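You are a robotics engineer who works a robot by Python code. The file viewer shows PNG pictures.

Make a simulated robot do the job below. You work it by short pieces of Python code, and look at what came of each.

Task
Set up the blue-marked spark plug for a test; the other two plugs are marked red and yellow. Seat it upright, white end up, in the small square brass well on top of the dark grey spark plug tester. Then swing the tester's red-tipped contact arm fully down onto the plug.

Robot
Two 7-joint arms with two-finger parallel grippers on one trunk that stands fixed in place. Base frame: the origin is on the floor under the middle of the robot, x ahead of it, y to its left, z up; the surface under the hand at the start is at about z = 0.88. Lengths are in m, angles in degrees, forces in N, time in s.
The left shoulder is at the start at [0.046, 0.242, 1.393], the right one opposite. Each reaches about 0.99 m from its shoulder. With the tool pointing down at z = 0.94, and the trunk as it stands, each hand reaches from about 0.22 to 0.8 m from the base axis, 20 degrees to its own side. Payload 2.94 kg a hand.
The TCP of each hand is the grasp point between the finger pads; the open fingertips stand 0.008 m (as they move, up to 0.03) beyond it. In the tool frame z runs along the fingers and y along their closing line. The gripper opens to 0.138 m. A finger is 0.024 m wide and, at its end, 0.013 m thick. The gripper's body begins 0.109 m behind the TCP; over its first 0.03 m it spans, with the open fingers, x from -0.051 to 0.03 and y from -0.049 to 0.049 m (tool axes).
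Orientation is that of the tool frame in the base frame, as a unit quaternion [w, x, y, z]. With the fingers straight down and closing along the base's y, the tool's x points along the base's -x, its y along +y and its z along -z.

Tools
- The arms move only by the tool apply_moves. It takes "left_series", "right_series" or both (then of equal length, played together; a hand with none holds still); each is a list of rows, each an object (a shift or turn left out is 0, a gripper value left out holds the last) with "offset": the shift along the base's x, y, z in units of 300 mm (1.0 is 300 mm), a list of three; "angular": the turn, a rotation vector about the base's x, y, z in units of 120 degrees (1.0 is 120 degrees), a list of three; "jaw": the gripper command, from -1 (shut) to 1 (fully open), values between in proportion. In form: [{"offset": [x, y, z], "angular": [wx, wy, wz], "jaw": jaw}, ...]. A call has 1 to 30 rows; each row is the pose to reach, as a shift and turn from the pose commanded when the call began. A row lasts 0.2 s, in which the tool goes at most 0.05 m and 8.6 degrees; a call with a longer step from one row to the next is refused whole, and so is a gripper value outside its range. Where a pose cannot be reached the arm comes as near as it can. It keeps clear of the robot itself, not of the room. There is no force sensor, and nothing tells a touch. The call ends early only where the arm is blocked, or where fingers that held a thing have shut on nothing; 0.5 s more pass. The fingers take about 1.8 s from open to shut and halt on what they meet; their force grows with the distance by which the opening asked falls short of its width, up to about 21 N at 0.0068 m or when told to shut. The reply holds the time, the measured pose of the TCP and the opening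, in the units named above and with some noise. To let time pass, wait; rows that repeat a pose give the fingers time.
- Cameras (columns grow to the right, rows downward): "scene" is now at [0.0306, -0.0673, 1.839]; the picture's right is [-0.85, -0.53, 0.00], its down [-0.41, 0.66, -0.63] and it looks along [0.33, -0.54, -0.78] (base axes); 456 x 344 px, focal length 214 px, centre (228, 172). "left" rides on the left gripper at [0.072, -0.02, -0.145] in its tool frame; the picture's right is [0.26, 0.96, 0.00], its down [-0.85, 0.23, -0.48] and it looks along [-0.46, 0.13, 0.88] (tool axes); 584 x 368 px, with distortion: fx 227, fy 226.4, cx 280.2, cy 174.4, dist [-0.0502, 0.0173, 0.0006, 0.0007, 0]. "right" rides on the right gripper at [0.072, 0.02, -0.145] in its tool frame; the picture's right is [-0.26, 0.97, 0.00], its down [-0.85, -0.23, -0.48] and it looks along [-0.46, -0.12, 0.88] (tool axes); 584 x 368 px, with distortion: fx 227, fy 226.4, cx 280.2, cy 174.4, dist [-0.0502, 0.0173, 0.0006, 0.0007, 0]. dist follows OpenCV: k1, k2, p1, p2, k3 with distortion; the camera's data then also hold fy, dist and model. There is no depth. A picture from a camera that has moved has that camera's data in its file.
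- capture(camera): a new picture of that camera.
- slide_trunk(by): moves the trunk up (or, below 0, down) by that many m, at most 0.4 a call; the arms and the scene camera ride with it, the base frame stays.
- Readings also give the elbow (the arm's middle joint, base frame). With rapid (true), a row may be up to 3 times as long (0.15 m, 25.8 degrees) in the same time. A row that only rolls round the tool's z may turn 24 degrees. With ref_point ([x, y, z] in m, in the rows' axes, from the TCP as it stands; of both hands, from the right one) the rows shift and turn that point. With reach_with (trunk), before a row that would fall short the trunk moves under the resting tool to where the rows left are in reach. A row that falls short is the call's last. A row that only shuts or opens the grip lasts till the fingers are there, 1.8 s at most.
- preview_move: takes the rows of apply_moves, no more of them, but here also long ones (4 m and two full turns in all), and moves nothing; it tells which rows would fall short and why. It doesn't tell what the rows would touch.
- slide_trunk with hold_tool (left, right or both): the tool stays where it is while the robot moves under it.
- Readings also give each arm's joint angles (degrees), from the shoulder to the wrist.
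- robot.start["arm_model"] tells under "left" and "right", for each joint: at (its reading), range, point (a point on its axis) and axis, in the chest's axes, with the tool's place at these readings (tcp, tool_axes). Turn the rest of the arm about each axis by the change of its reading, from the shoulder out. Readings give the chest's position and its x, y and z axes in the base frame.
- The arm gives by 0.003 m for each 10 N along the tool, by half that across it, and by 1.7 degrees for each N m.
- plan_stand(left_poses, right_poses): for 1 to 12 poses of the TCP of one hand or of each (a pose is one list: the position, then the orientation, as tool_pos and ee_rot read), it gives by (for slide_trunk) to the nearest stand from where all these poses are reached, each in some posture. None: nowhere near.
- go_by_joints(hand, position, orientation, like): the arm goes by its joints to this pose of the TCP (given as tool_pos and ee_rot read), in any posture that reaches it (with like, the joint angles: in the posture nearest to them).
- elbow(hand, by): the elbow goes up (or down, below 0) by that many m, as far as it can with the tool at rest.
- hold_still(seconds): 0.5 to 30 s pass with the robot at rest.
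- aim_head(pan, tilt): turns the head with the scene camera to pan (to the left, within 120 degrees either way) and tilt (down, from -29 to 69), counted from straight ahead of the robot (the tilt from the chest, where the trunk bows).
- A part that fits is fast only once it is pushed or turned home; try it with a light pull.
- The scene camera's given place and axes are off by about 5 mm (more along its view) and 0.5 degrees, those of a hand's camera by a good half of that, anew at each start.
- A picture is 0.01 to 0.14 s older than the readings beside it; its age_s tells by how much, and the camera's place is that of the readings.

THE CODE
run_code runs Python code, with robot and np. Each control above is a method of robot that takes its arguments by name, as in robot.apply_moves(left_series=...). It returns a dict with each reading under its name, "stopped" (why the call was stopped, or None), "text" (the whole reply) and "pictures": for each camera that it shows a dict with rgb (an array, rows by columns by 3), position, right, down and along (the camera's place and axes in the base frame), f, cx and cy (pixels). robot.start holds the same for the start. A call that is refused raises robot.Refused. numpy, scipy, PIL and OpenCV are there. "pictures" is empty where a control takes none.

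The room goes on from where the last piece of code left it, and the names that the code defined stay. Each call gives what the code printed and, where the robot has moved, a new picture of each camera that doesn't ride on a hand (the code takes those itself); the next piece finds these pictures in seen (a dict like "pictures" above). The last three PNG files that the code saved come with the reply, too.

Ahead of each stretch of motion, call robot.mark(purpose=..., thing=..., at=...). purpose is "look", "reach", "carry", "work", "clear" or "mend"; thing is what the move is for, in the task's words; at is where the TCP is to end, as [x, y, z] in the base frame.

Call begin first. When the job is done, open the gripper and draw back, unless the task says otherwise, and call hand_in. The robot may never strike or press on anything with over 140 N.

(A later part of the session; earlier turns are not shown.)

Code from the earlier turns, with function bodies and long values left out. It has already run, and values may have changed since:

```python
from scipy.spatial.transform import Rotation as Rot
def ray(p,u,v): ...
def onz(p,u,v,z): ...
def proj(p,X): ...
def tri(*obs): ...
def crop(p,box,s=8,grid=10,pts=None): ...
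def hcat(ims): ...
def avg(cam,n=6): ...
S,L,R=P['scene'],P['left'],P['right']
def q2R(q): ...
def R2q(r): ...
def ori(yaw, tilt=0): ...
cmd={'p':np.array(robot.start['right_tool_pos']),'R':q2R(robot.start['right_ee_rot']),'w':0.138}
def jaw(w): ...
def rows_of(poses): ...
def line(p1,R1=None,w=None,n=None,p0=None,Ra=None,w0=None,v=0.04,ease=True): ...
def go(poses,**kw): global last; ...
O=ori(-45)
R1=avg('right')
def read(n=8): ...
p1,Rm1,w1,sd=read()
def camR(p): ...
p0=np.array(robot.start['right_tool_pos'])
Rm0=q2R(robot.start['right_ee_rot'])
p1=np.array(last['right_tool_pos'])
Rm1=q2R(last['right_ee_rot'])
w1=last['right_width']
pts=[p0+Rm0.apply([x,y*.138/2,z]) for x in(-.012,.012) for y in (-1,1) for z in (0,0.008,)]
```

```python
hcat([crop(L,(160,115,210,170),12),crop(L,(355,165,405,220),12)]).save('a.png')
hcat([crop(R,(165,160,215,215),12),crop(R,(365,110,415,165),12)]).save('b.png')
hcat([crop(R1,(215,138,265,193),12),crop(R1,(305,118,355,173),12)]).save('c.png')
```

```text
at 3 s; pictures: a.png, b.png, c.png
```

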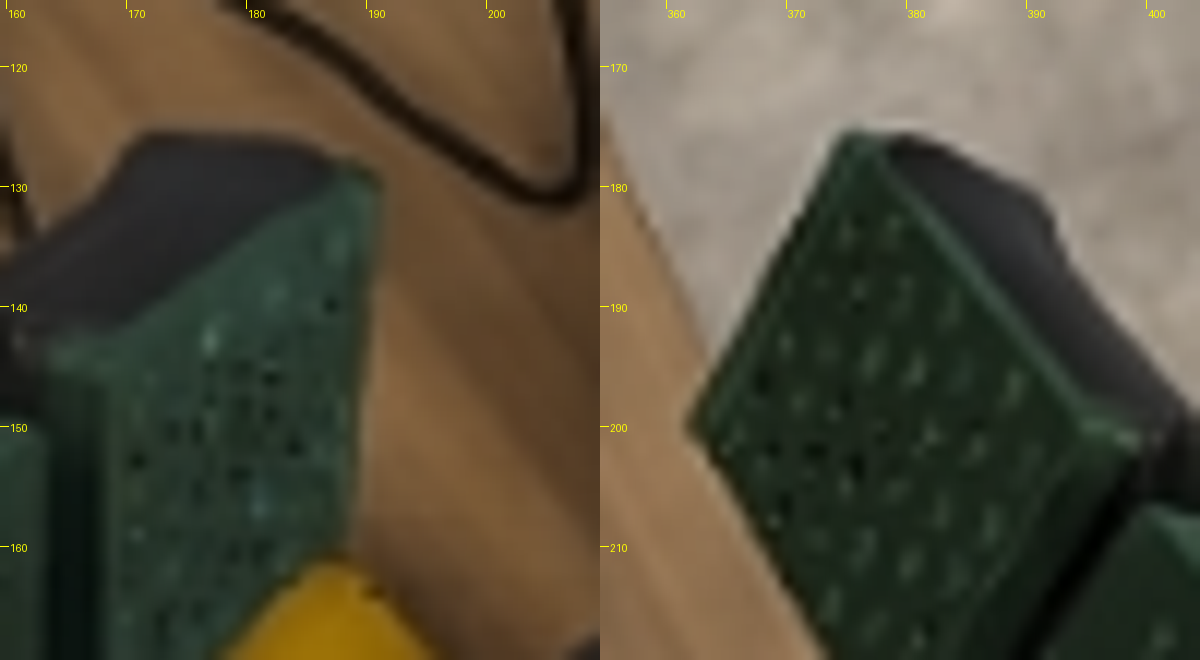

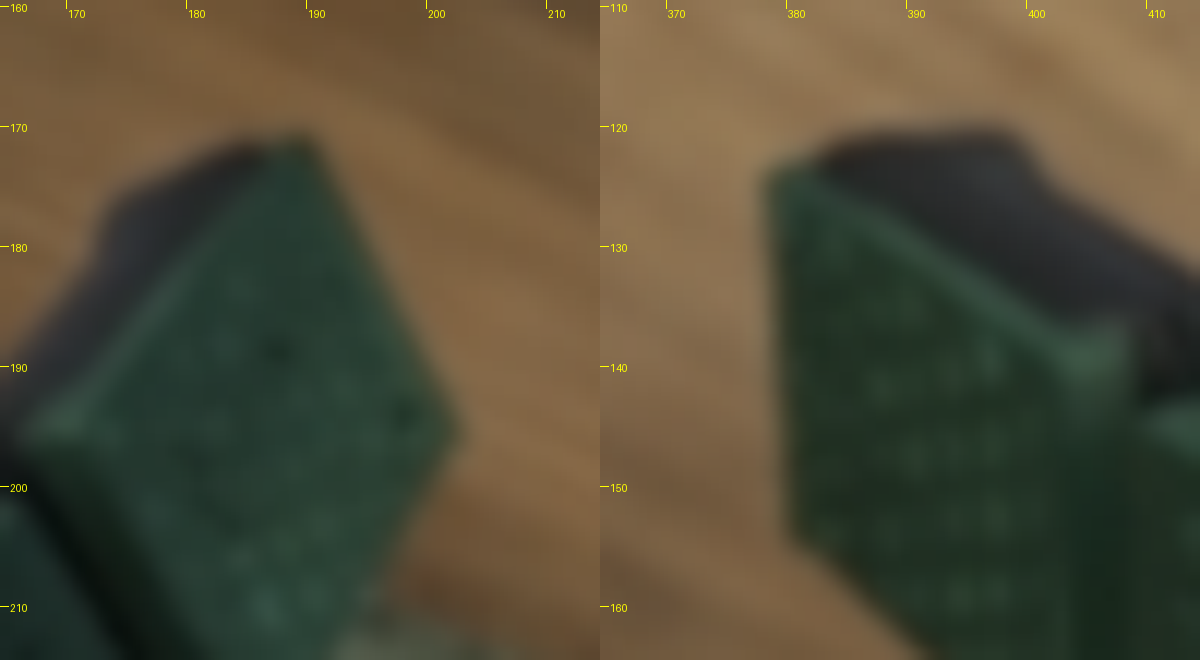

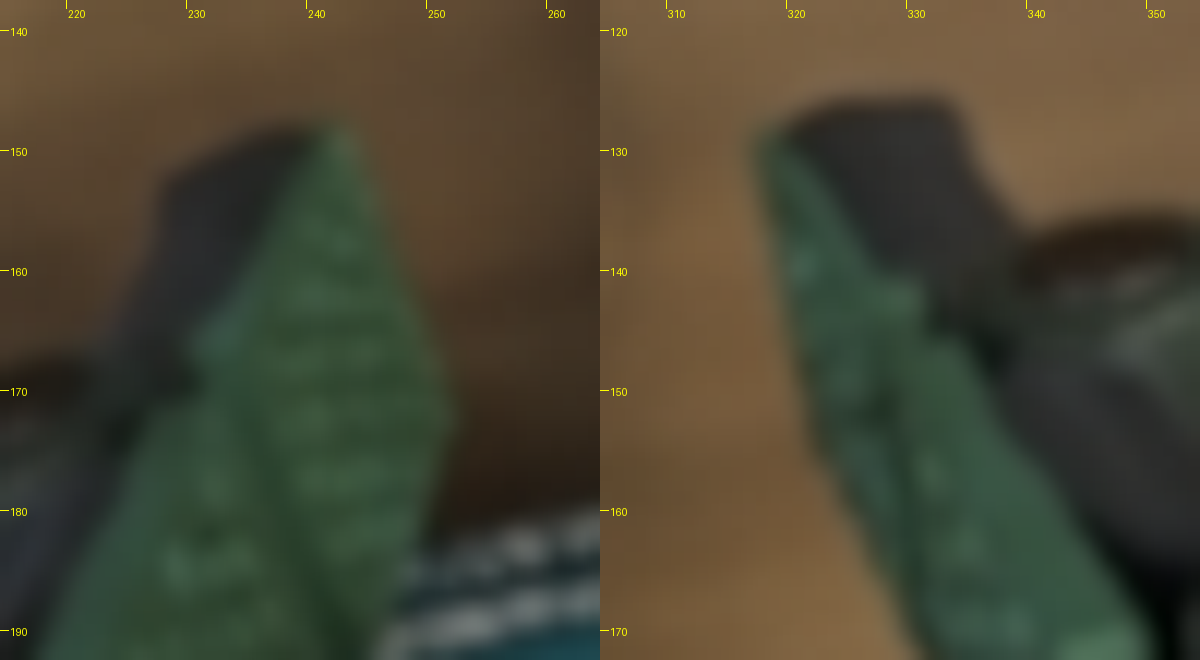

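```python
from scipy.optimize import least_squares
Mr=Rot.concatenate([Rm0.inv()*camR(R),Rm1.inv()*camR(R1)]).mean(); tr=np.array([0.072,0.02,-0.145])
Fm=np.diag([1,-1,1.]);Ml=Rot.from_matrix(Fm@Mr.as_matrix()@np.diag([-1,1,1.]));tl=np.array([0.072,-0.02,-0.145])
def toolpose(p,side='right'):
    M,t=(Mr,tr) if side=='right' else (Ml,tl)
    Rt=camR(p)*M.inv(); return p['position']-Rt.apply(t),Rt
def corr(p,e):
    q=dict(p);C=camR(p);q['position']=p['position']+C.apply(e[:3])
    m=(C*Rot.from_rotvec(e[3:6])).as_matrix();q['right'],q['down'],q['along']=m[:,0],m[:,1],m[:,2];return q
V={'S':(S,2),'L':(L,1),'R':(R,0),'R1':(R1,0)}
feat={
'btn':{'S':(183.7,185.5),'R':(313.1,168.8),'R1':(501.8,186.5)},
'd_nr':{'R':(289.6,180.0),'R1':(461.2,227.6),'S':(188.5,176.4)},
'd_fr':{'R':(284.9,186.3),'R1':(458.8,239.8),'S':(188.2,173.1)},
'd_nl':{'R':(309.4,190.4),'R1':(513.6,217.1),'L':(61.6,19.3),'S':(176.7,178.6)},
'd_fl':{'R':(304.9,196.5),'R1':(509.2,230.0),'L':(55.5,25.5),'S':(176.4,175.3)},
'w_nr':{'R':(335.4,187.7),'L':(89.3,28.6)},
'w_nl':{'R':(347.9,194.6),'L':(104.8,47.2)},
'w_fl':{'R':(338.0,206.0),'L':(92.3,58.5)},
'w_fr':{'R':(325.4,199.8),'L':(76.2,39.4),'R1':(571.3,215.6)},
't_a':{'R':(187.8,100.3),'R1':(227.3,236)},
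't_b':{'R':(217,114.3),'R1':(278,225.8)},
't_c':{'R':(204.3,142.3),'R1':(292.2,266.3)},
't_d':{'R':(177.3,129.5),'R1':(247.3,274.6)},
'term':{'R':(251.3,77.9),'R1':(279.7,144.3),'S':(231,194.3)},
'brass':{'S':(157.5,156.8),'R':(328.3,249.5),'L':(9.5,65)},
'ytop':{'S':(196.6,228.3),'R':(368.3,65.2)},
'rtop':{'S':(166.8,234.6),'R':(415.4,99.4)},
'tip':{'S':(156.3,150),'R':(328,266.5)},
}
# finger corners: view, side, width, tipz index, [(sx,sy,u,v)]
fing=[('R','right',0.138,0,[(1,-1,190.4,170.3),(-1,-1,203.2,195.6),(1,1,378.1,123.5),(-1,1,380.2,154.2)]),
('R1','right',0.060,1,[(1,-1,243.4,147.3),(-1,-1,252.8,172),(1,1,317.1,128.6),(-1,1,322.2,155.2)]),
('L','left',0.138,0,[(1,-1,191.4,129.3),(-1,-1,188.7,158.8),(1,1,374.3,175.3),(-1,1,361.6,200.2)])]
def BA():
    global E,X,VC,ex
    names=list(feat)
    X0=[tri(*[(V[k][0],*uv) for k,uv in feat[n].items()])[0] for n in names]
    x0=np.r_[np.zeros(18),0.008,0.028,0.03,0.012,0,np.ravel(X0)]
    def res(x):
        E=x[:18].reshape(3,6);ex=x[18:23];Xs=x[23:].reshape(-1,3)
        vc={k:corr(p,E[i]) for k,(p,i) in V.items()}
        r=[E[0]/[.002,.002,.004,.004,.004,.004],E[1]/[.002,.002,.004,.004,.004,.004],E[2]/[.004,.004,.008,.008,.008,.008],(ex-x0[18:23])/[.0007,.002,.001,.0007,.0005]]
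        for n,Xn in zip(names,Xs):
            for k,uv in feat[n].items(): r.append((proj(vc[k],Xn)[0]-uv)/0.5)
        for k,side,w,zi,cs in fing:
            tp,tR=toolpose(V[k][0],side)
            for sx,sy,u,v in cs: r.append((proj(vc[k],tp+tR.apply([sx*ex[3],sy*(w/2+ex[4]),ex[zi]]))[0]-(u,v))/0.6)
        return np.concatenate(r)
    s=least_squares(res,x0,x_scale=1e-3,loss='soft_l1')
    E=s.x[:18].reshape(3,6);ex=s.x[18:23];X=dict(zip(names,s.x[23:].reshape(-1,3)))
    VC={k:corr(p,E[i]) for k,(p,i) in V.items()}
    sd=np.sqrt(np.diag(np.linalg.inv(s.jac.T@s.jac)))
    print(E,ex,'rms',np.sqrt(np.mean(s.fun**2)),'max',np.abs(s.fun).max())
    for i,n in enumerate(names): print(n,X[n],sd[23+3*i:26+3*i])
BA()
print(toolpose(R1)[0],toolpose(R)[0])
for z in [0.875,0.88,0.885,0.89]: print('base',onz(VC['R1'],280.2,125.5,z),onz(VC['R1'],280.3,115.8,z),onz(VC['R1'],271.8,120.8,z),onz(VC['R1'],289,121.2,z))
```

```text
[[-0.0024  0.0022  0.0042  0.0019 -0.0021 -0.0026]
 [-0.0018 -0.0016  0.0009 -0.0001 -0.0006 -0.0015]
 [ 0.002   0.0014  0.0028 -0.0045  0.0103  0.0002]] [0.0078 0.0289 0.03   0.0117 0.0001] rms 0.3860866327405885 max 1.2891675561412215
btn [ 0.5452 -0.4898  0.9461] [0.0024 0.0009 0.0025]
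d_nr [ 0.5653 -0.5533  0.9377] [0.0026 0.0011 0.0027]
d_fr [ 0.5804 -0.569   0.9373] [0.0027 0.0013 0.0026]
d_nl [ 0.6085 -0.51    0.938 ] [0.0017 0.0011 0.002 ]
d_fl [ 0.6239 -0.5255  0.9372] [0.0018 0.0011 0.002 ]
w_nr [ 0.6091 -0.4467  0.9532] [0.0018 0.0014 0.0027]
w_nl [ 0.6359 -0.4188  0.954 ] [0.0017 0.0014 0.0027]
w_fl [ 0.6653 -0.4477  0.9527] [0.0019 0.0015 0.0027]
w_fr [ 0.6368 -0.4757  0.9539] [0.0017 0.0011 0.0019]
t_a [ 0.3193 -0.7174  0.9305] [0.001  0.0028 0.0033]
t_b [ 0.3652 -0.6654  0.9358] [0.0014 0.0024 0.0036]
t_c [ 0.4179 -0.7187  0.9363] [0.0017 0.0026 0.003 ]
t_d [ 0.3724 -0.767   0.9352] [0.0012 0.0026 0.0027]
term [ 0.3127 -0.5682  0.9474] [0.001  0.0018 0.0055]
brass [ 0.6878 -0.498   1.0687] [0.0017 0.0015 0.002 ]
ytop [ 0.3498 -0.3396  0.9445] [0.0014 0.0017 0.0052]
rtop [ 0.441  -0.2486  0.9444] [0.0021 0.0023 0.005 ]
tip [ 0.6931 -0.5069  1.1085] [0.0058 0.0015 0.0049]
[ 0.3123 -0.5614  1.009 ] [ 0.3564 -0.5169  1.2896]
base [ 0.3138 -0.57    0.875 ] [ 0.3079 -0.5594  0.875 ] [ 0.3019 -0.5699  0.875 ] [ 0.3205 -0.5599  0.875 ]
base [ 0.3131 -0.5687  0.88  ] [ 0.3073 -0.5583  0.88  ] [ 0.3014 -0.5687  0.88  ] [ 0.3197 -0.5588  0.88  ]
base [ 0.3124 -0.5675  0.885 ] [ 0.3067 -0.5573  0.885 ] [ 0.301  -0.5675  0.885 ] [ 0.3189 -0.5578  0.885 ]
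base [ 0.3117 -0.5662  0.89  ] [ 0.3062 -0.5562  0.89  ] [ 0.3005 -0.5662  0.89  ] [ 0.3181 -0.5567  0.89  ]
at 3 s; pictures: none, as the robot has not moved
```

```python
robot.mark(purpose='reach',thing='blue-marked spark plug',at=[0.313,-0.5685,0.942])
go(line([0.3123,-0.5703,0.942],O,w=0.04,n=6))
R2=avg('right');tp,tR=toolpose(R2);print(tp,(tR*O.inv()).as_rotvec(degrees=True))
c2=corr(R2,E[0])
pts=[[0.3129,-0.5685,z] for z in (0.88,0.946)]
crop(c2,(225,120,345,230),9,pts=proj(c2,pts)).save('a.png')
print(proj(c2,[[tp[0],tp[1],z] for z in (0.88,0.946)]),proj(c2,pts))
```

```text
stopped None t 4.4 pos [0.3118, -0.5699, 0.943] cmd [ 0.3123 -0.5703  0.942 ] roterr [-0.21  0.09 -0.18] w 0.0405 j [3.2, 103.9, -45.0, 122.3, 78.2, -47.1, 77.0]
[ 0.3123 -0.5697  0.942 ] [-0.1183  0.0449 -0.1407]
[[283.0031 137.7766]
 [283.592  169.7013]] [[284.2216 136.9892]
 [285.2707 168.6916]]
at 4 s; pictures: scene, a.png
```

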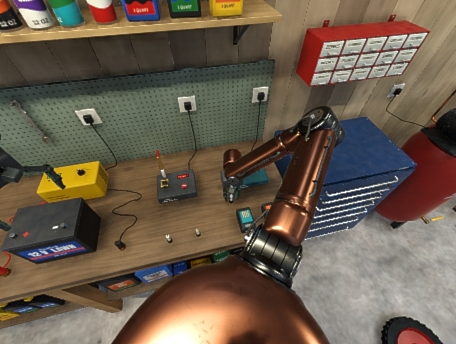

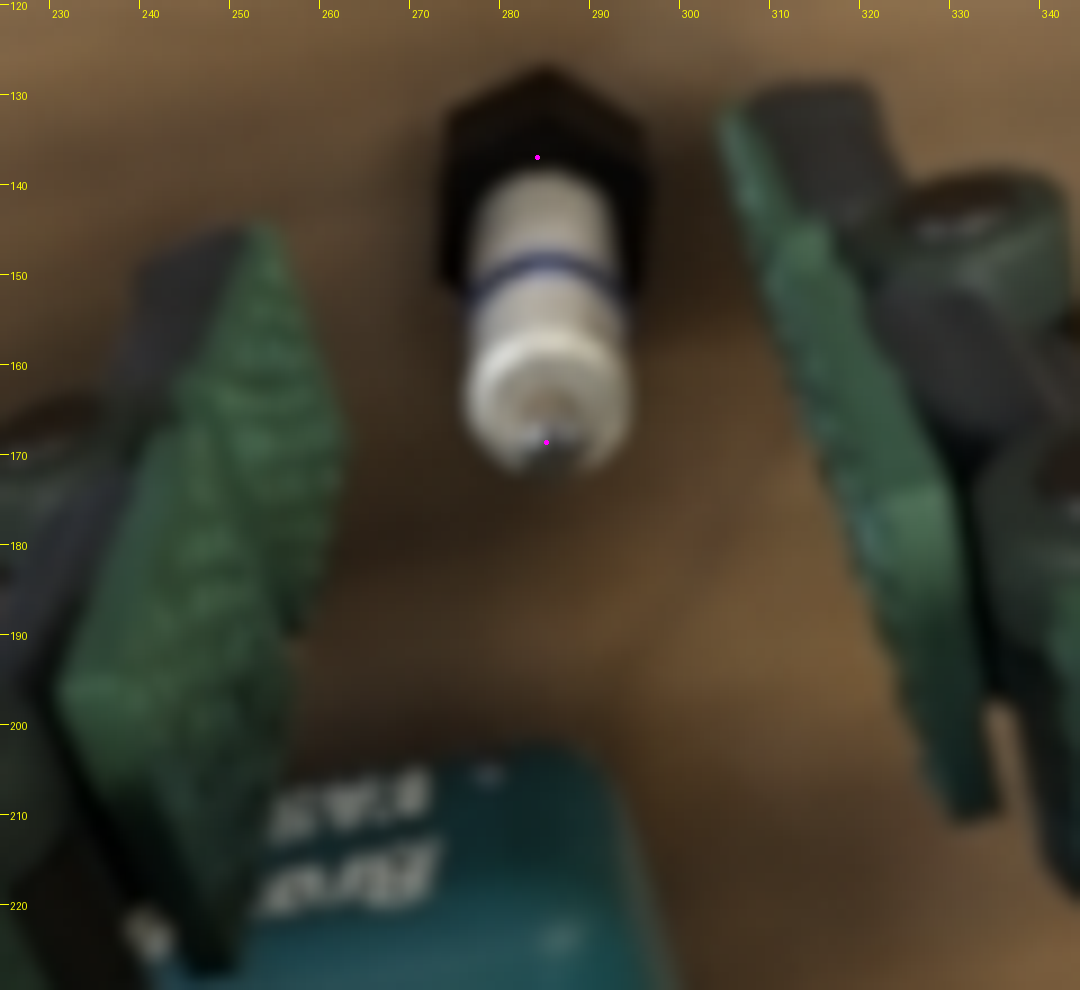

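```python
pg=np.array([0.3131,-0.5692,0.941])
go([(pg,O,0.026),(pg,O,0.0)])
R3=avg('right');tp3,tR3=toolpose(R3);print(tp3,(tR3*O.inv()).as_rotvec(degrees=True))
c3=corr(R3,E[0])
crop(c3,(225,120,345,230),9,pts=proj(c3,pts)).save('a.png')
```

```text
stopped None t 5.2 pos [0.3143, -0.5691, 0.9388] cmd [ 0.3131 -0.5692  0.941 ] roterr [-0.21  0.09 -0.18] w 0.0131 j [3.3, 103.5, -45.1, 122.2, 77.9, -47.3, 77.2]
[ 0.3123 -0.5696  0.9414] [-0.2269  0.0777 -0.1083]
at 5 s; pictures: scene, a.png
```

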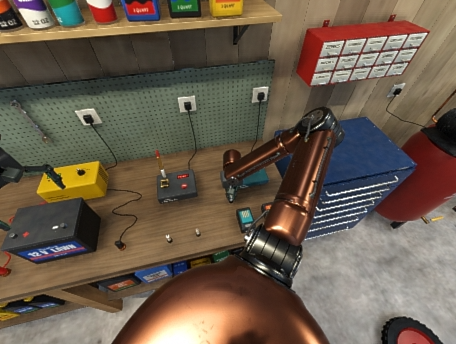

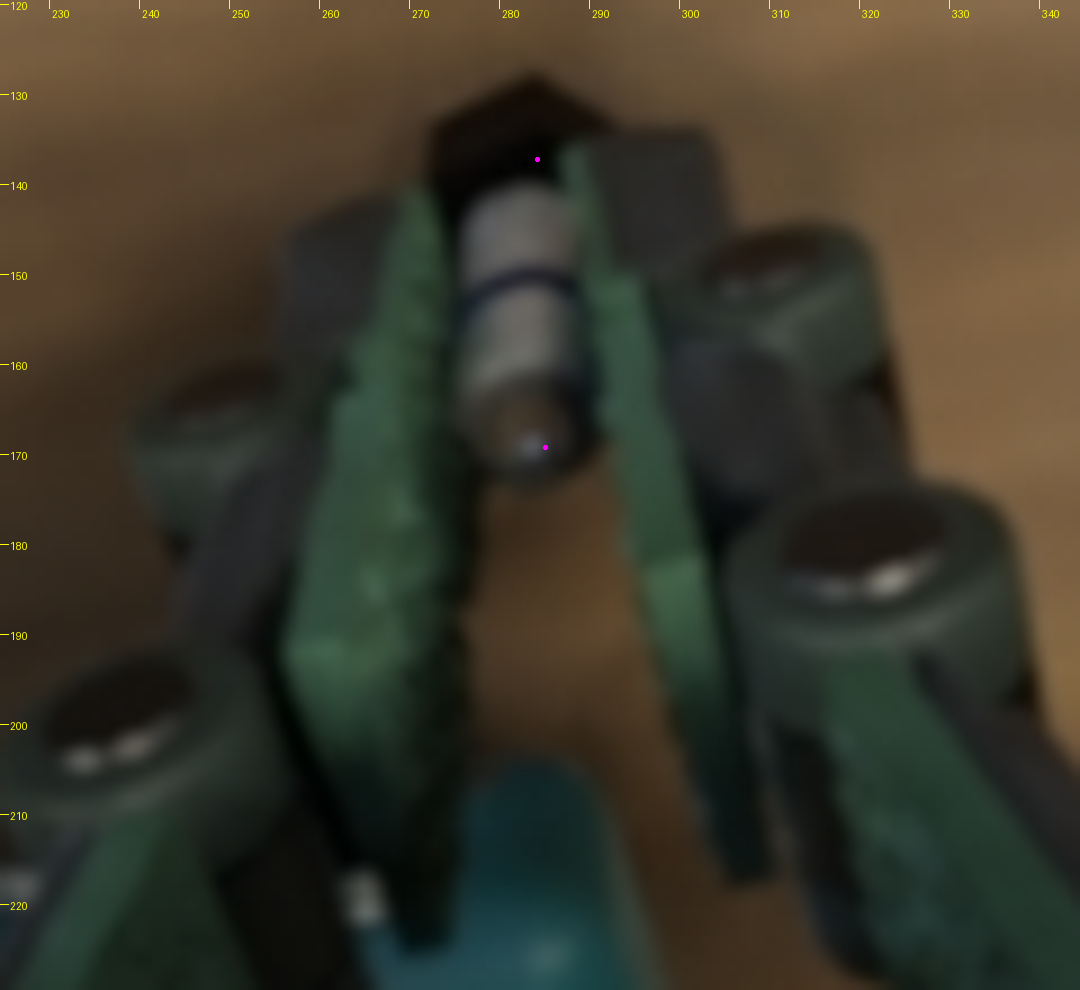

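```python
def bez(ctrl,n,Rr,ws=None):
    from math import comb
    ctrl=np.array(ctrl,float);m=len(ctrl)-1
    T=np.linspace(0,1,400)
    C=sum(comb(m,i)*((1-T)**(m-i)*T**i)[:,None]*ctrl[i] for i in range(m+1))
    s=np.r_[0,np.cumsum(np.linalg.norm(np.diff(C,axis=0),axis=1))];s/=s[-1]
    out=[];rv=(Rr*cmd['R'].inv()).as_rotvec()
    for i in range(1,n+1):
        t=i/n;e=t*t*(3-2*t)
        out.append((np.array([np.interp(e,s,C[:,k]) for k in range(3)]),Rot.from_rotvec(rv*e)*cmd['R'],None if ws is None else ws(t)))
    return out
pe=np.array([0.6365,-0.4475,1.035])
ps=bez([pg,[pg[0],pg[1],1.06],[pg[0]+.02,pg[1]+.01,1.07],[0.56,-0.47,1.06],pe],17,O)
print(np.array([p for p,_,_ in ps]))
robot.mark(purpose='carry',thing='blue-marked spark plug',at=[0.637,-0.447,0.998])
go(ps)
R4=avg('right');tp4,tR4=toolpose(R4);print(tp4,(tR4*O.inv()).as_rotvec(degrees=True))
L4=avg('left')
c4=corr(R4,E[0]);l4=corr(L4,E[1])
wc=[X[k] for k in ['w_nr','w_nl','w_fl','w_fr']]
crop(c4,(0,0,584,368),2,50).save('a.png')
crop(c4,(225,90,345,210),9,pts=proj(c4,wc)).save('b.png')
crop(l4,(0,0,140,90),9,pts=proj(l4,wc+[tp4+tR4.apply([0,0,0.0614])])).save('c.png')
```

```text
[[ 0.3131 -0.5692  0.9452]
 [ 0.3133 -0.5691  0.9572]
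 [ 0.3143 -0.5687  0.9759]
 [ 0.3183 -0.5669  0.9999]
 [ 0.3309 -0.5617  1.0253]
 [ 0.3558 -0.5516  1.0434]
 [ 0.3874 -0.539   1.0526]
 [ 0.4215 -0.5257  1.0564]
 [ 0.4563 -0.5122  1.0572]
 [ 0.4907 -0.4991  1.0561]
 [ 0.5237 -0.4868  1.0537]
 [ 0.5542 -0.4756  1.0506]
 [ 0.5814 -0.4658  1.0469]
 [ 0.6041 -0.4579  1.043 ]
 [ 0.6215 -0.4521  1.0392]
 [ 0.6326 -0.4487  1.0362]
 [ 0.6365 -0.4475  1.035 ]]
stopped None t 9.2 pos [0.6376, -0.4478, 1.0343] cmd [ 0.6365 -0.4475  1.035 ] roterr [-0.21  0.09 -0.18] w 0.0131 j [51.3, 58.6, -44.7, 80.7, 74.2, -92.7, 71.9]
[ 0.6361 -0.4472  1.0329] [-0.1833  0.0021 -0.0094]
at 9 s; pictures: scene, a.png, b.png, c.png
```

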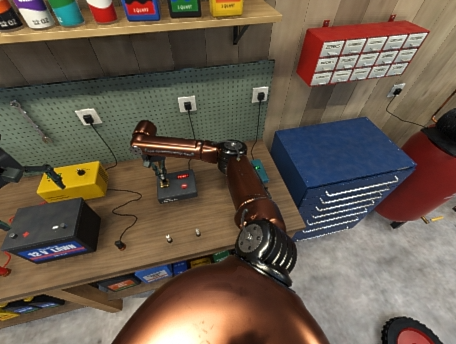

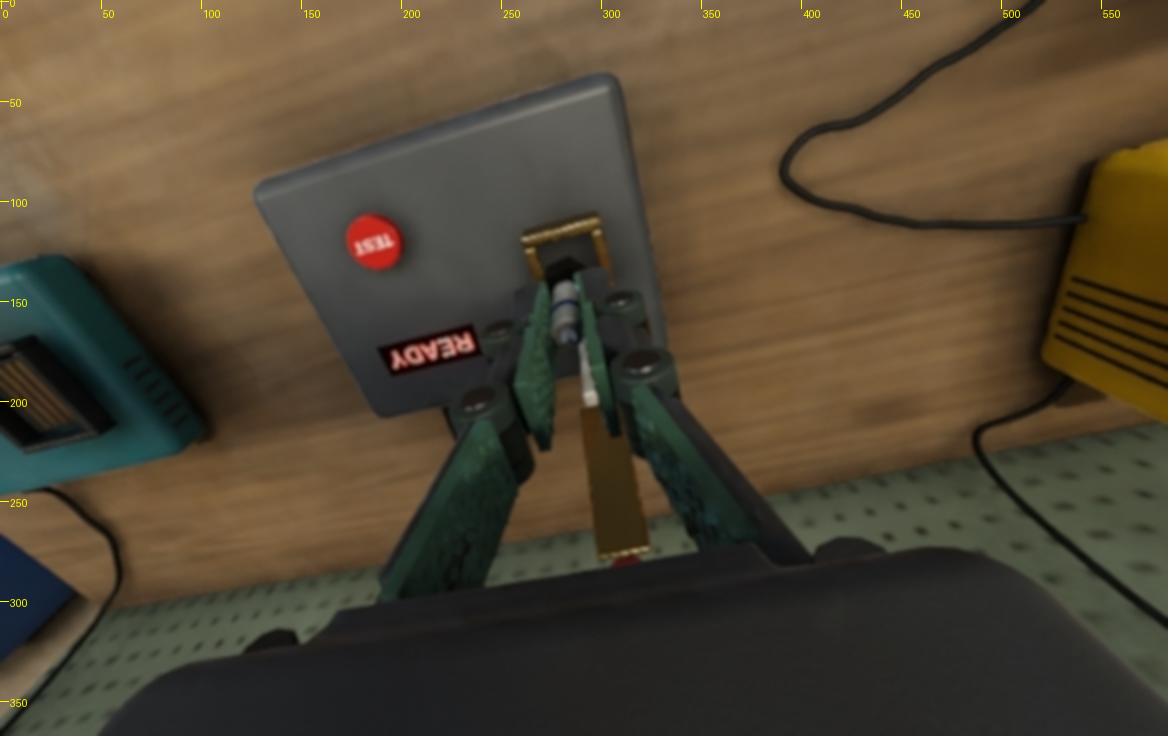

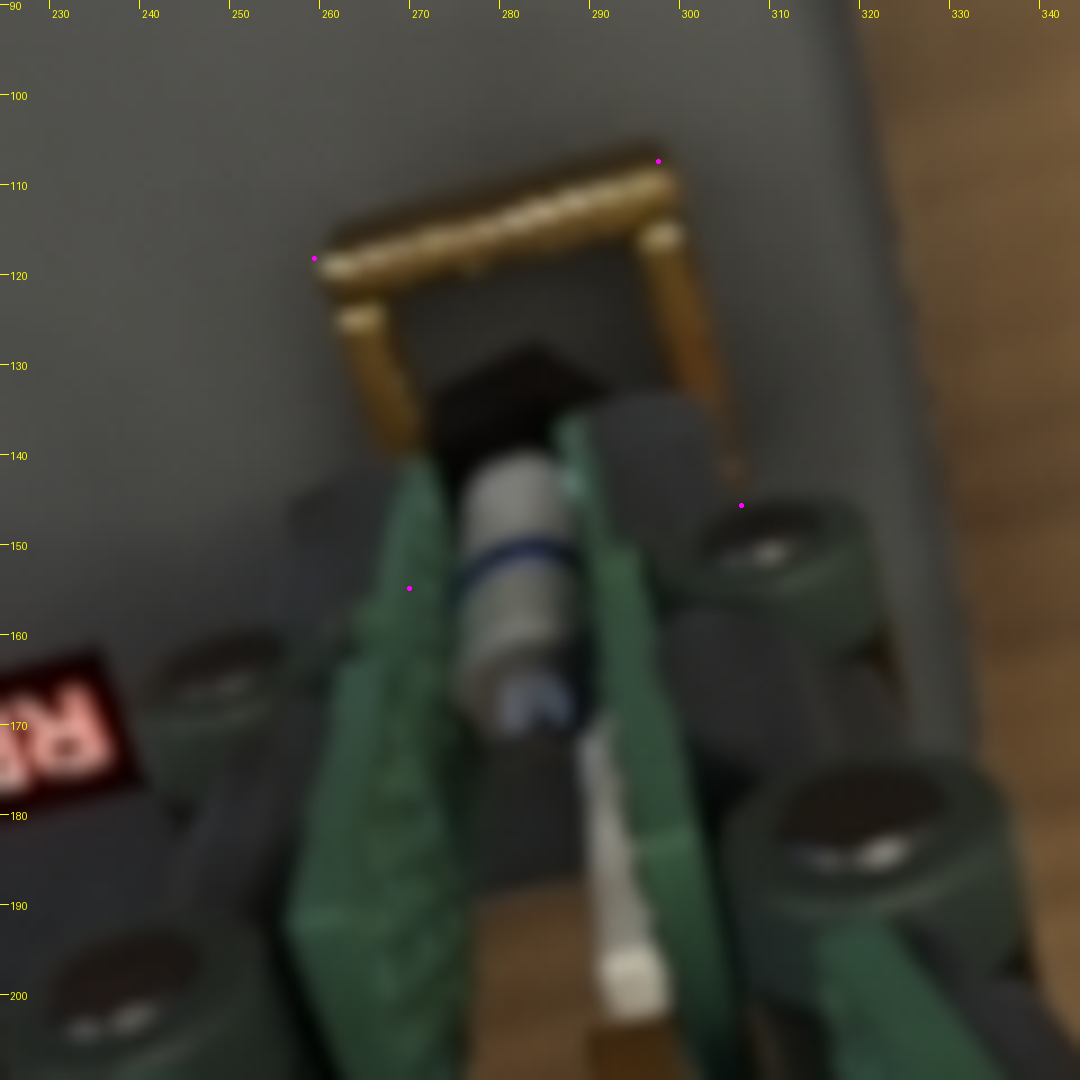

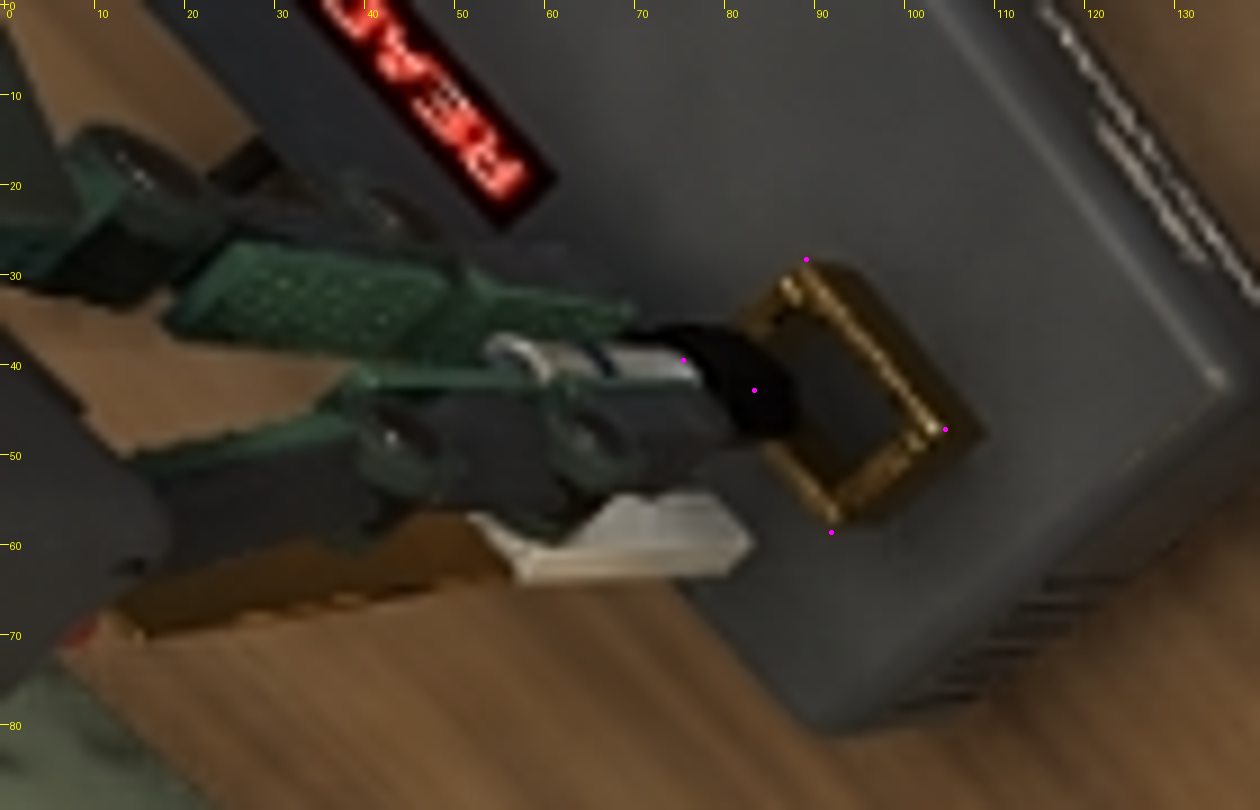

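```python
crop(c4,(165,100,255,195),11).save('a.png')
crop(c4,(270,180,345,290),10).save('b.png')
hcat([crop(R,(310,200,345,275),14),crop(S,(145,143,175,190),22)]).save('c.png')
```

```text
at 9 s; pictures: a.png, b.png, c.png
```

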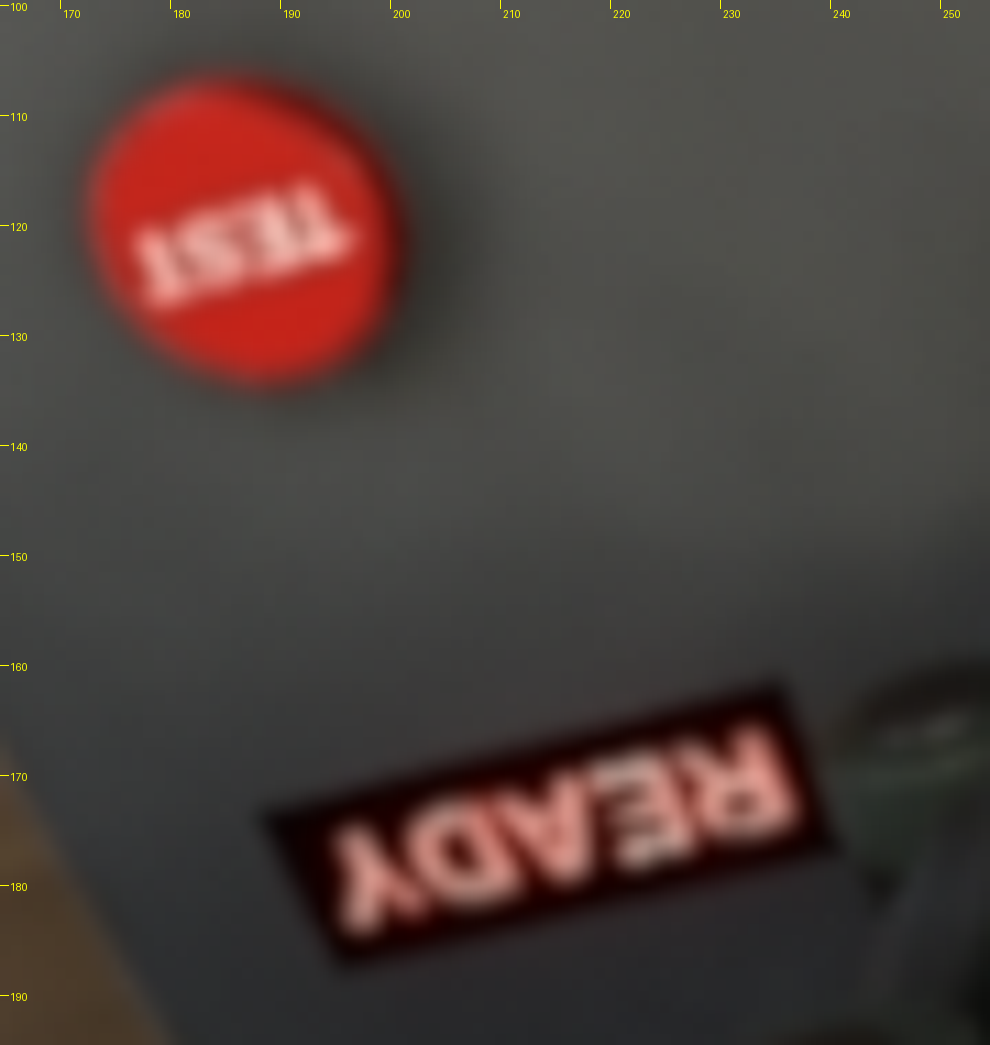

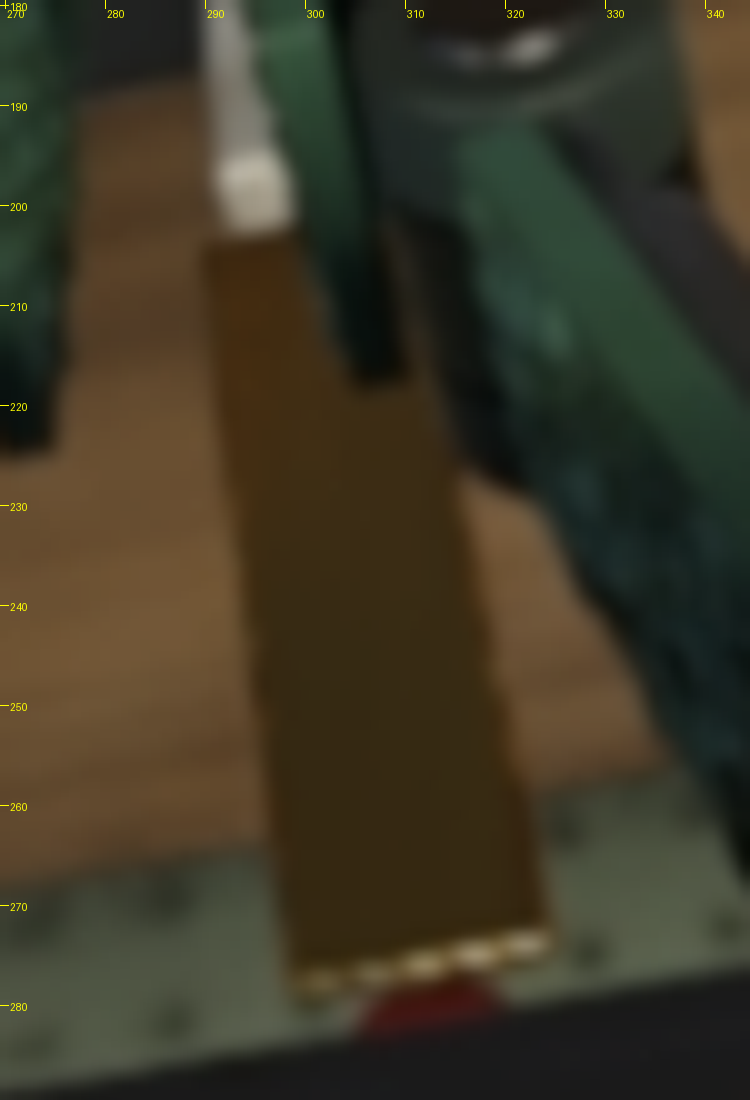

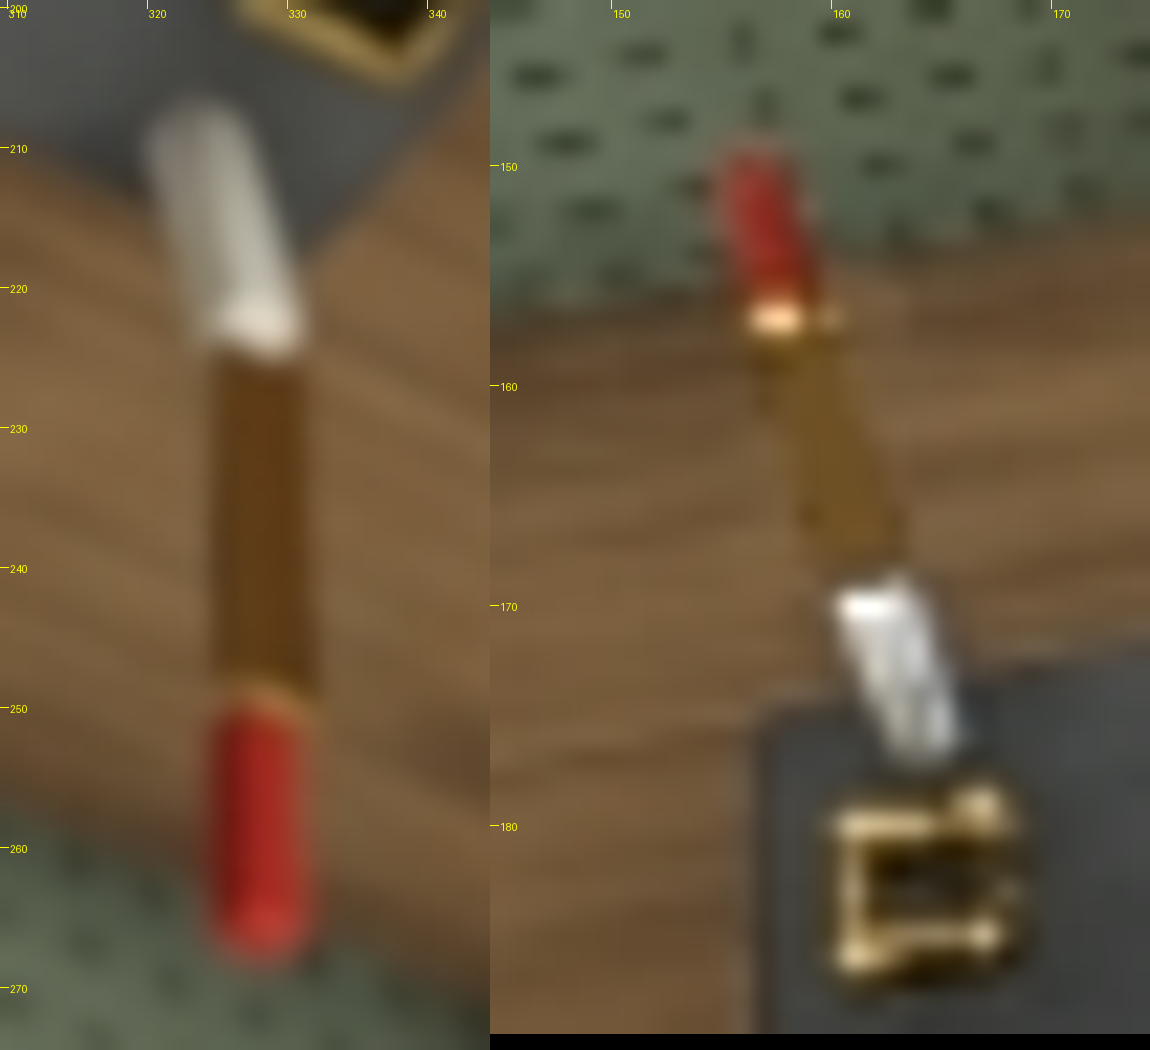

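```python
V['R4']=(R4,0);V['R2']=(R2,0);V['R3']=(R3,0)
feat['btn']['R4']=(186.2,121.7)
feat['d_nr']['R4']=(188.2,173.6);feat['d_fr']['R4']=(195.1,187.8);feat['d_nl']['R4']=(235.6,161.2);feat['d_fl']['R4']=(241.2,176.8)
feat['w_nr']['R4']=(259.4,118.3);feat['w_nl']['R4']=(298.9,107.5)
feat['brass']['R4']=(311.6,276.0)
feat['term']['R2']=(285.7,169.5)
feat['b_r']={'R4':(298.5,278.5),'L':(3.6,59.3),'R':(324.7,248)}
feat['b_l']={'R4':(324.6,273.5),'L':(15.8,70.6),'R':(332,251)}
feat['hinge_r']={'R4':(289.5,204),'L':(48.5,54)}
feat['post_nr']={'R4':(291,196),'L':(54.3,54.1)}
feat['tip']={'S':(156.3,150),'R':(328,265.3)}
feat['hexv']={'R1':(280.3,115.8),'R2':(285.2,126.6)}
fing.append(('R2','right',0.040,2,[(1,-1,254.8,144.3),(-1,-1,263.3,168.5),(1,1,304.2,131.5)]))
BA()
A=np.array([1,-1,0])/2**.5;B=np.array([1,1,0])/2**.5;Z=np.array([0,0,1.])
W=np.mean([X[k] for k in ['w_nr','w_nl','w_fl','w_fr']],0);print('W',W)
def loc(p): return np.array([(p-W)@A,(p-W)@B,p[2]])
for k in X: print(k,loc(X[k]))
print('tcp',loc(tp4))
c3=corr(R3,E[0]);c2=corr(R2,E[0])
print('hex vertex rel tcp',onz(c3,283.7,127.6,0.88)-tp3, onz(c2,285.2,126.6,0.88)-X['term'])
```

```text
[[-0.0025  0.0021  0.0041  0.0016 -0.001  -0.0042]
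 [-0.002  -0.0017  0.0008 -0.0004  0.0007 -0.0019]
 [ 0.0021  0.0016  0.0044 -0.0044  0.0096 -0.0017]] [0.0078 0.029  0.0298 0.0117 0.0002] rms 0.3780518504865782 max 1.2556910055882122
btn [ 0.5452 -0.4893  0.9461] [0.0005 0.0006 0.0013]
d_nr [ 0.5661 -0.5529  0.9373] [0.0006 0.0007 0.0013]
d_fr [ 0.5805 -0.5683  0.9374] [0.0006 0.0007 0.0014]
d_nl [ 0.6089 -0.5093  0.9378] [0.0005 0.0007 0.0014]
d_fl [ 0.6238 -0.5248  0.9373] [0.0006 0.0007 0.0014]
w_nr [ 0.6092 -0.4467  0.9528] [0.0005 0.0009 0.0023]
w_nl [ 0.6368 -0.4183  0.954 ] [0.0006 0.0007 0.0021]
w_fl [ 0.6655 -0.4471  0.9527] [0.0011 0.0012 0.0022]
w_fr [ 0.637  -0.475   0.9539] [0.001  0.0007 0.0015]
t_a [ 0.3196 -0.7173  0.9306] [0.0009 0.0027 0.0032]
t_b [ 0.3655 -0.6653  0.9357] [0.0013 0.0022 0.0034]
t_c [ 0.4183 -0.7186  0.9363] [0.0016 0.0024 0.0029]
t_d [ 0.3728 -0.7669  0.9352] [0.0011 0.0025 0.0026]
term [ 0.3128 -0.5678  0.9484] [0.0008 0.0012 0.0031]
brass [ 0.6881 -0.4971  1.0686] [0.0009 0.0011 0.0015]
ytop [ 0.3495 -0.3395  0.9448] [0.0012 0.0016 0.0049]
rtop [ 0.4405 -0.2484  0.9447] [0.0018 0.0022 0.0047]
tip [ 0.6929 -0.5057  1.1062] [0.0054 0.0012 0.0046]
b_r [ 0.6816 -0.5043  1.0683] [0.0009 0.0012 0.0015]
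b_l [ 0.6946 -0.4902  1.0686] [0.0009 0.001  0.0015]
hinge_r [ 0.6681 -0.4904  1.0031] [0.0012 0.0021 0.0031]
post_nr [ 0.6671 -0.4856  0.9966] [0.0011 0.0019 0.003 ]
hexv [ 0.3042 -0.5525  0.9077] [0.0017 0.0027 0.0115]
W [ 0.6371 -0.4468  0.9533]
btn [-0.0349 -0.095   0.9461]
d_nr [ 0.0249 -0.1253  0.9373]
d_fr [ 0.0459 -0.126   0.9374]
d_nl [ 0.0243 -0.0642  0.9378]
d_fl [ 0.0458 -0.0646  0.9373]
w_nr [-0.0198 -0.0197  0.9528]
w_nl [-0.0204  0.0199  0.954 ]
w_fl [0.0203 0.0199 0.9527]
w_fr [ 0.0199 -0.0201  0.9539]
t_a [-0.0332 -0.4158  0.9306]
t_b [-0.0375 -0.3466  0.9357]
t_c [ 0.0375 -0.3469  0.9363]
t_d [ 0.0395 -0.4133  0.9352]
term [-0.1438 -0.315   0.9484]
brass [0.0717 0.0004 1.0686]
ytop [-0.2792 -0.1275  0.9448]
rtop [-0.2793  0.0012  0.9447]
tip [ 0.0811 -0.0023  1.1062]
b_r [ 0.0722 -0.0092  1.0683]
b_l [0.0714 0.01   1.0686]
hinge_r [ 0.0528 -0.0089  1.0031]
post_nr [ 0.0487 -0.0063  0.9966]
hexv [-0.1607 -0.3102  0.9077]
tcp [-0.0004 -0.0011  1.0329]
hex vertex rel tcp [-0.0045  0.0089 -0.0614] [-0.0041  0.0085 -0.0684]
at 9 s; pictures: none, as the robot has not moved
```

```python
pi_=np.array([0.6372,-0.4468,0.997])
go(line(pi_,O,n=8))
R5=avg('right');tp5,tR5=toolpose(R5);print(loc(tp5),(tR5*O.inv()).as_rotvec(degrees=True))
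L5=avg('left')
c5=corr(R5,E[0]);l5=corr(L5,E[1])
wc=[X[k] for k in ['w_nr','w_nl','w_fl','w_fr']]
hcat([crop(R4,(250,105,320,185),9),crop(c5,(250,105,320,185),9,pts=proj(c5,wc))]).save('b.png')
crop(l5,(0,0,140,90),9,pts=proj(l5,wc+[tp5+tR5.apply([0,0,0.0614])])).save('c.png')
```

```text
stopped None t 11.2 pos [0.6367, -0.4467, 1.0007] cmd [ 0.6372 -0.4468  0.997 ] roterr [-0.26 -0.02 -0.18] w 0.0131 j [49.5, 56.7, -45.6, 78.8, 72.2, -89.8, 71.1]
[-0.0007 -0.0002  0.9999] [-0.2938 -0.0053 -0.1273]
at 11 s; pictures: scene, b.png, c.png
```

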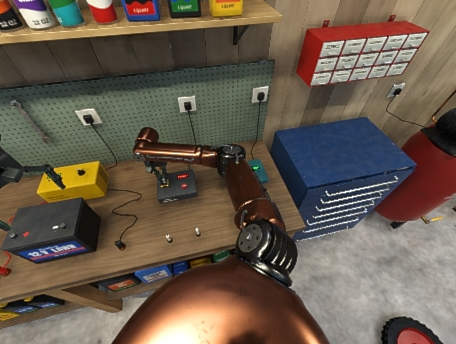

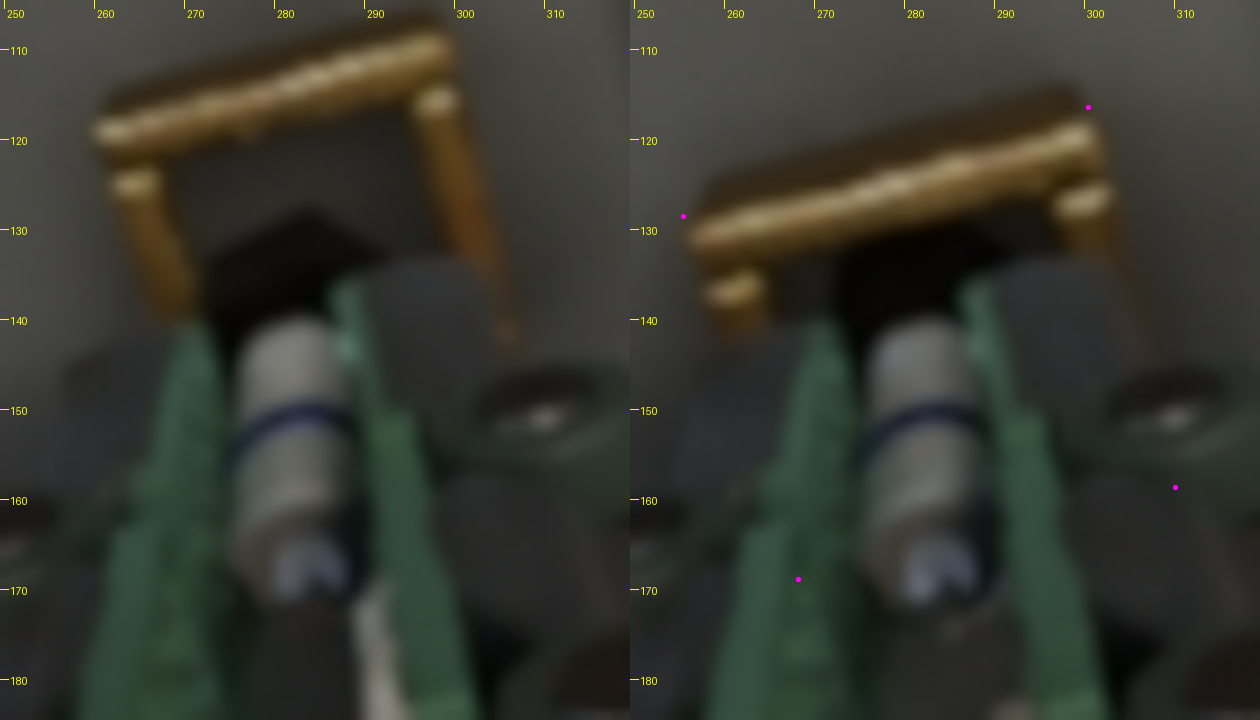

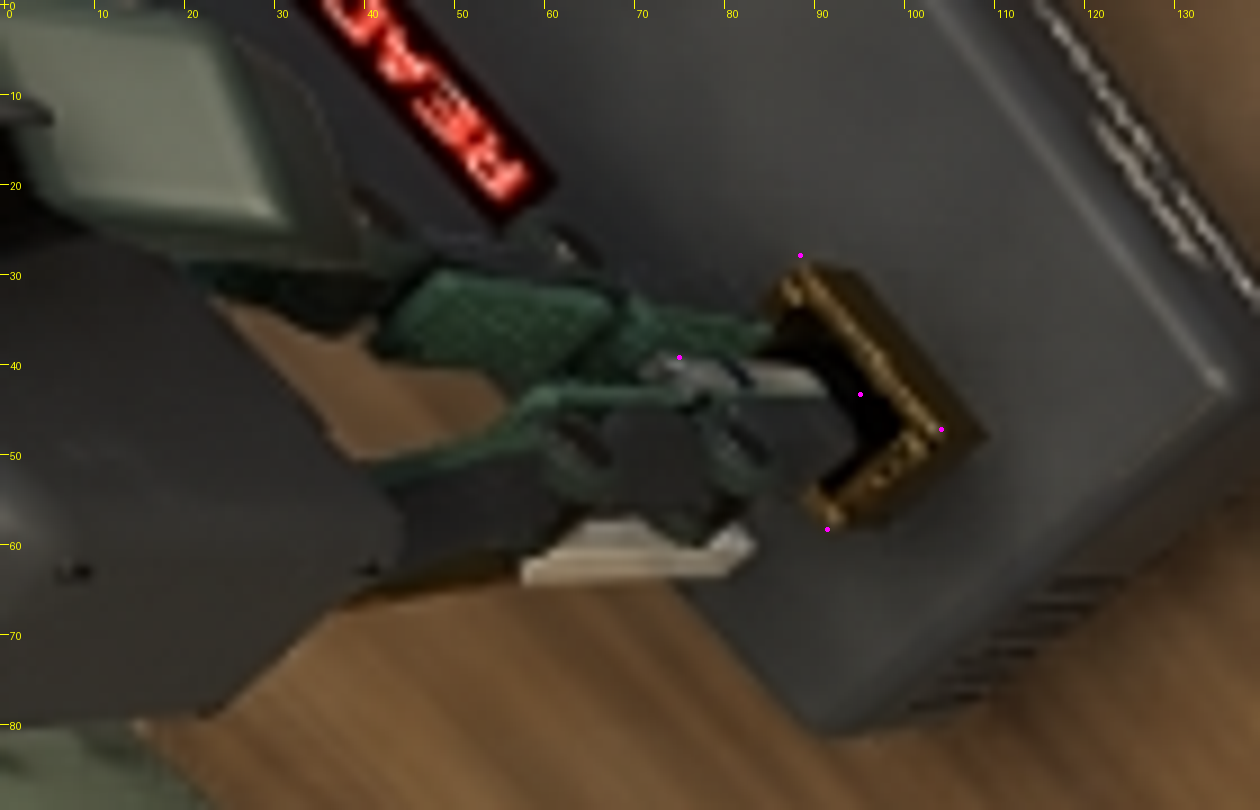

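```python
def wp(a,b,z): return np.array([W[0],W[1],0])+a*A+b*B+z*Z
pt=wp(0.079,0,1.112)
print(robot.preview_move(right_series=rows_of([(wp(0,0,1.06),O,None),(pt,O,None),(wp(0.0,0,1.1),ori(-45,20),None),(wp(-0.05,0,1.02),ori(-45,40),None)]))['text'])
robot.mark(purpose='clear',thing='blue-marked spark plug',at=wp(0,0,1.0).tolist())
pr=pi_+[0,0,0.002]
go([(pr,O,0.008),(pr,O,0.02),(pr,O,0.045)])
L6=avg('left');R6=avg('right')
hcat([crop(R6,(240,105,330,195),8),crop(L6,(50,15,125,75),9)]).save('a.png')
```

```text
every row is in reach
stopped None t 12.4 pos [0.6365, -0.4446, 0.9993] cmd [ 0.6372 -0.4468  0.999 ] roterr [-0.11  0.04 -0.18] w 0.0445 j [49.4, 56.6, -45.6, 78.9, 72.2, -89.7, 71.2]
at 12 s; pictures: scene, a.png
```

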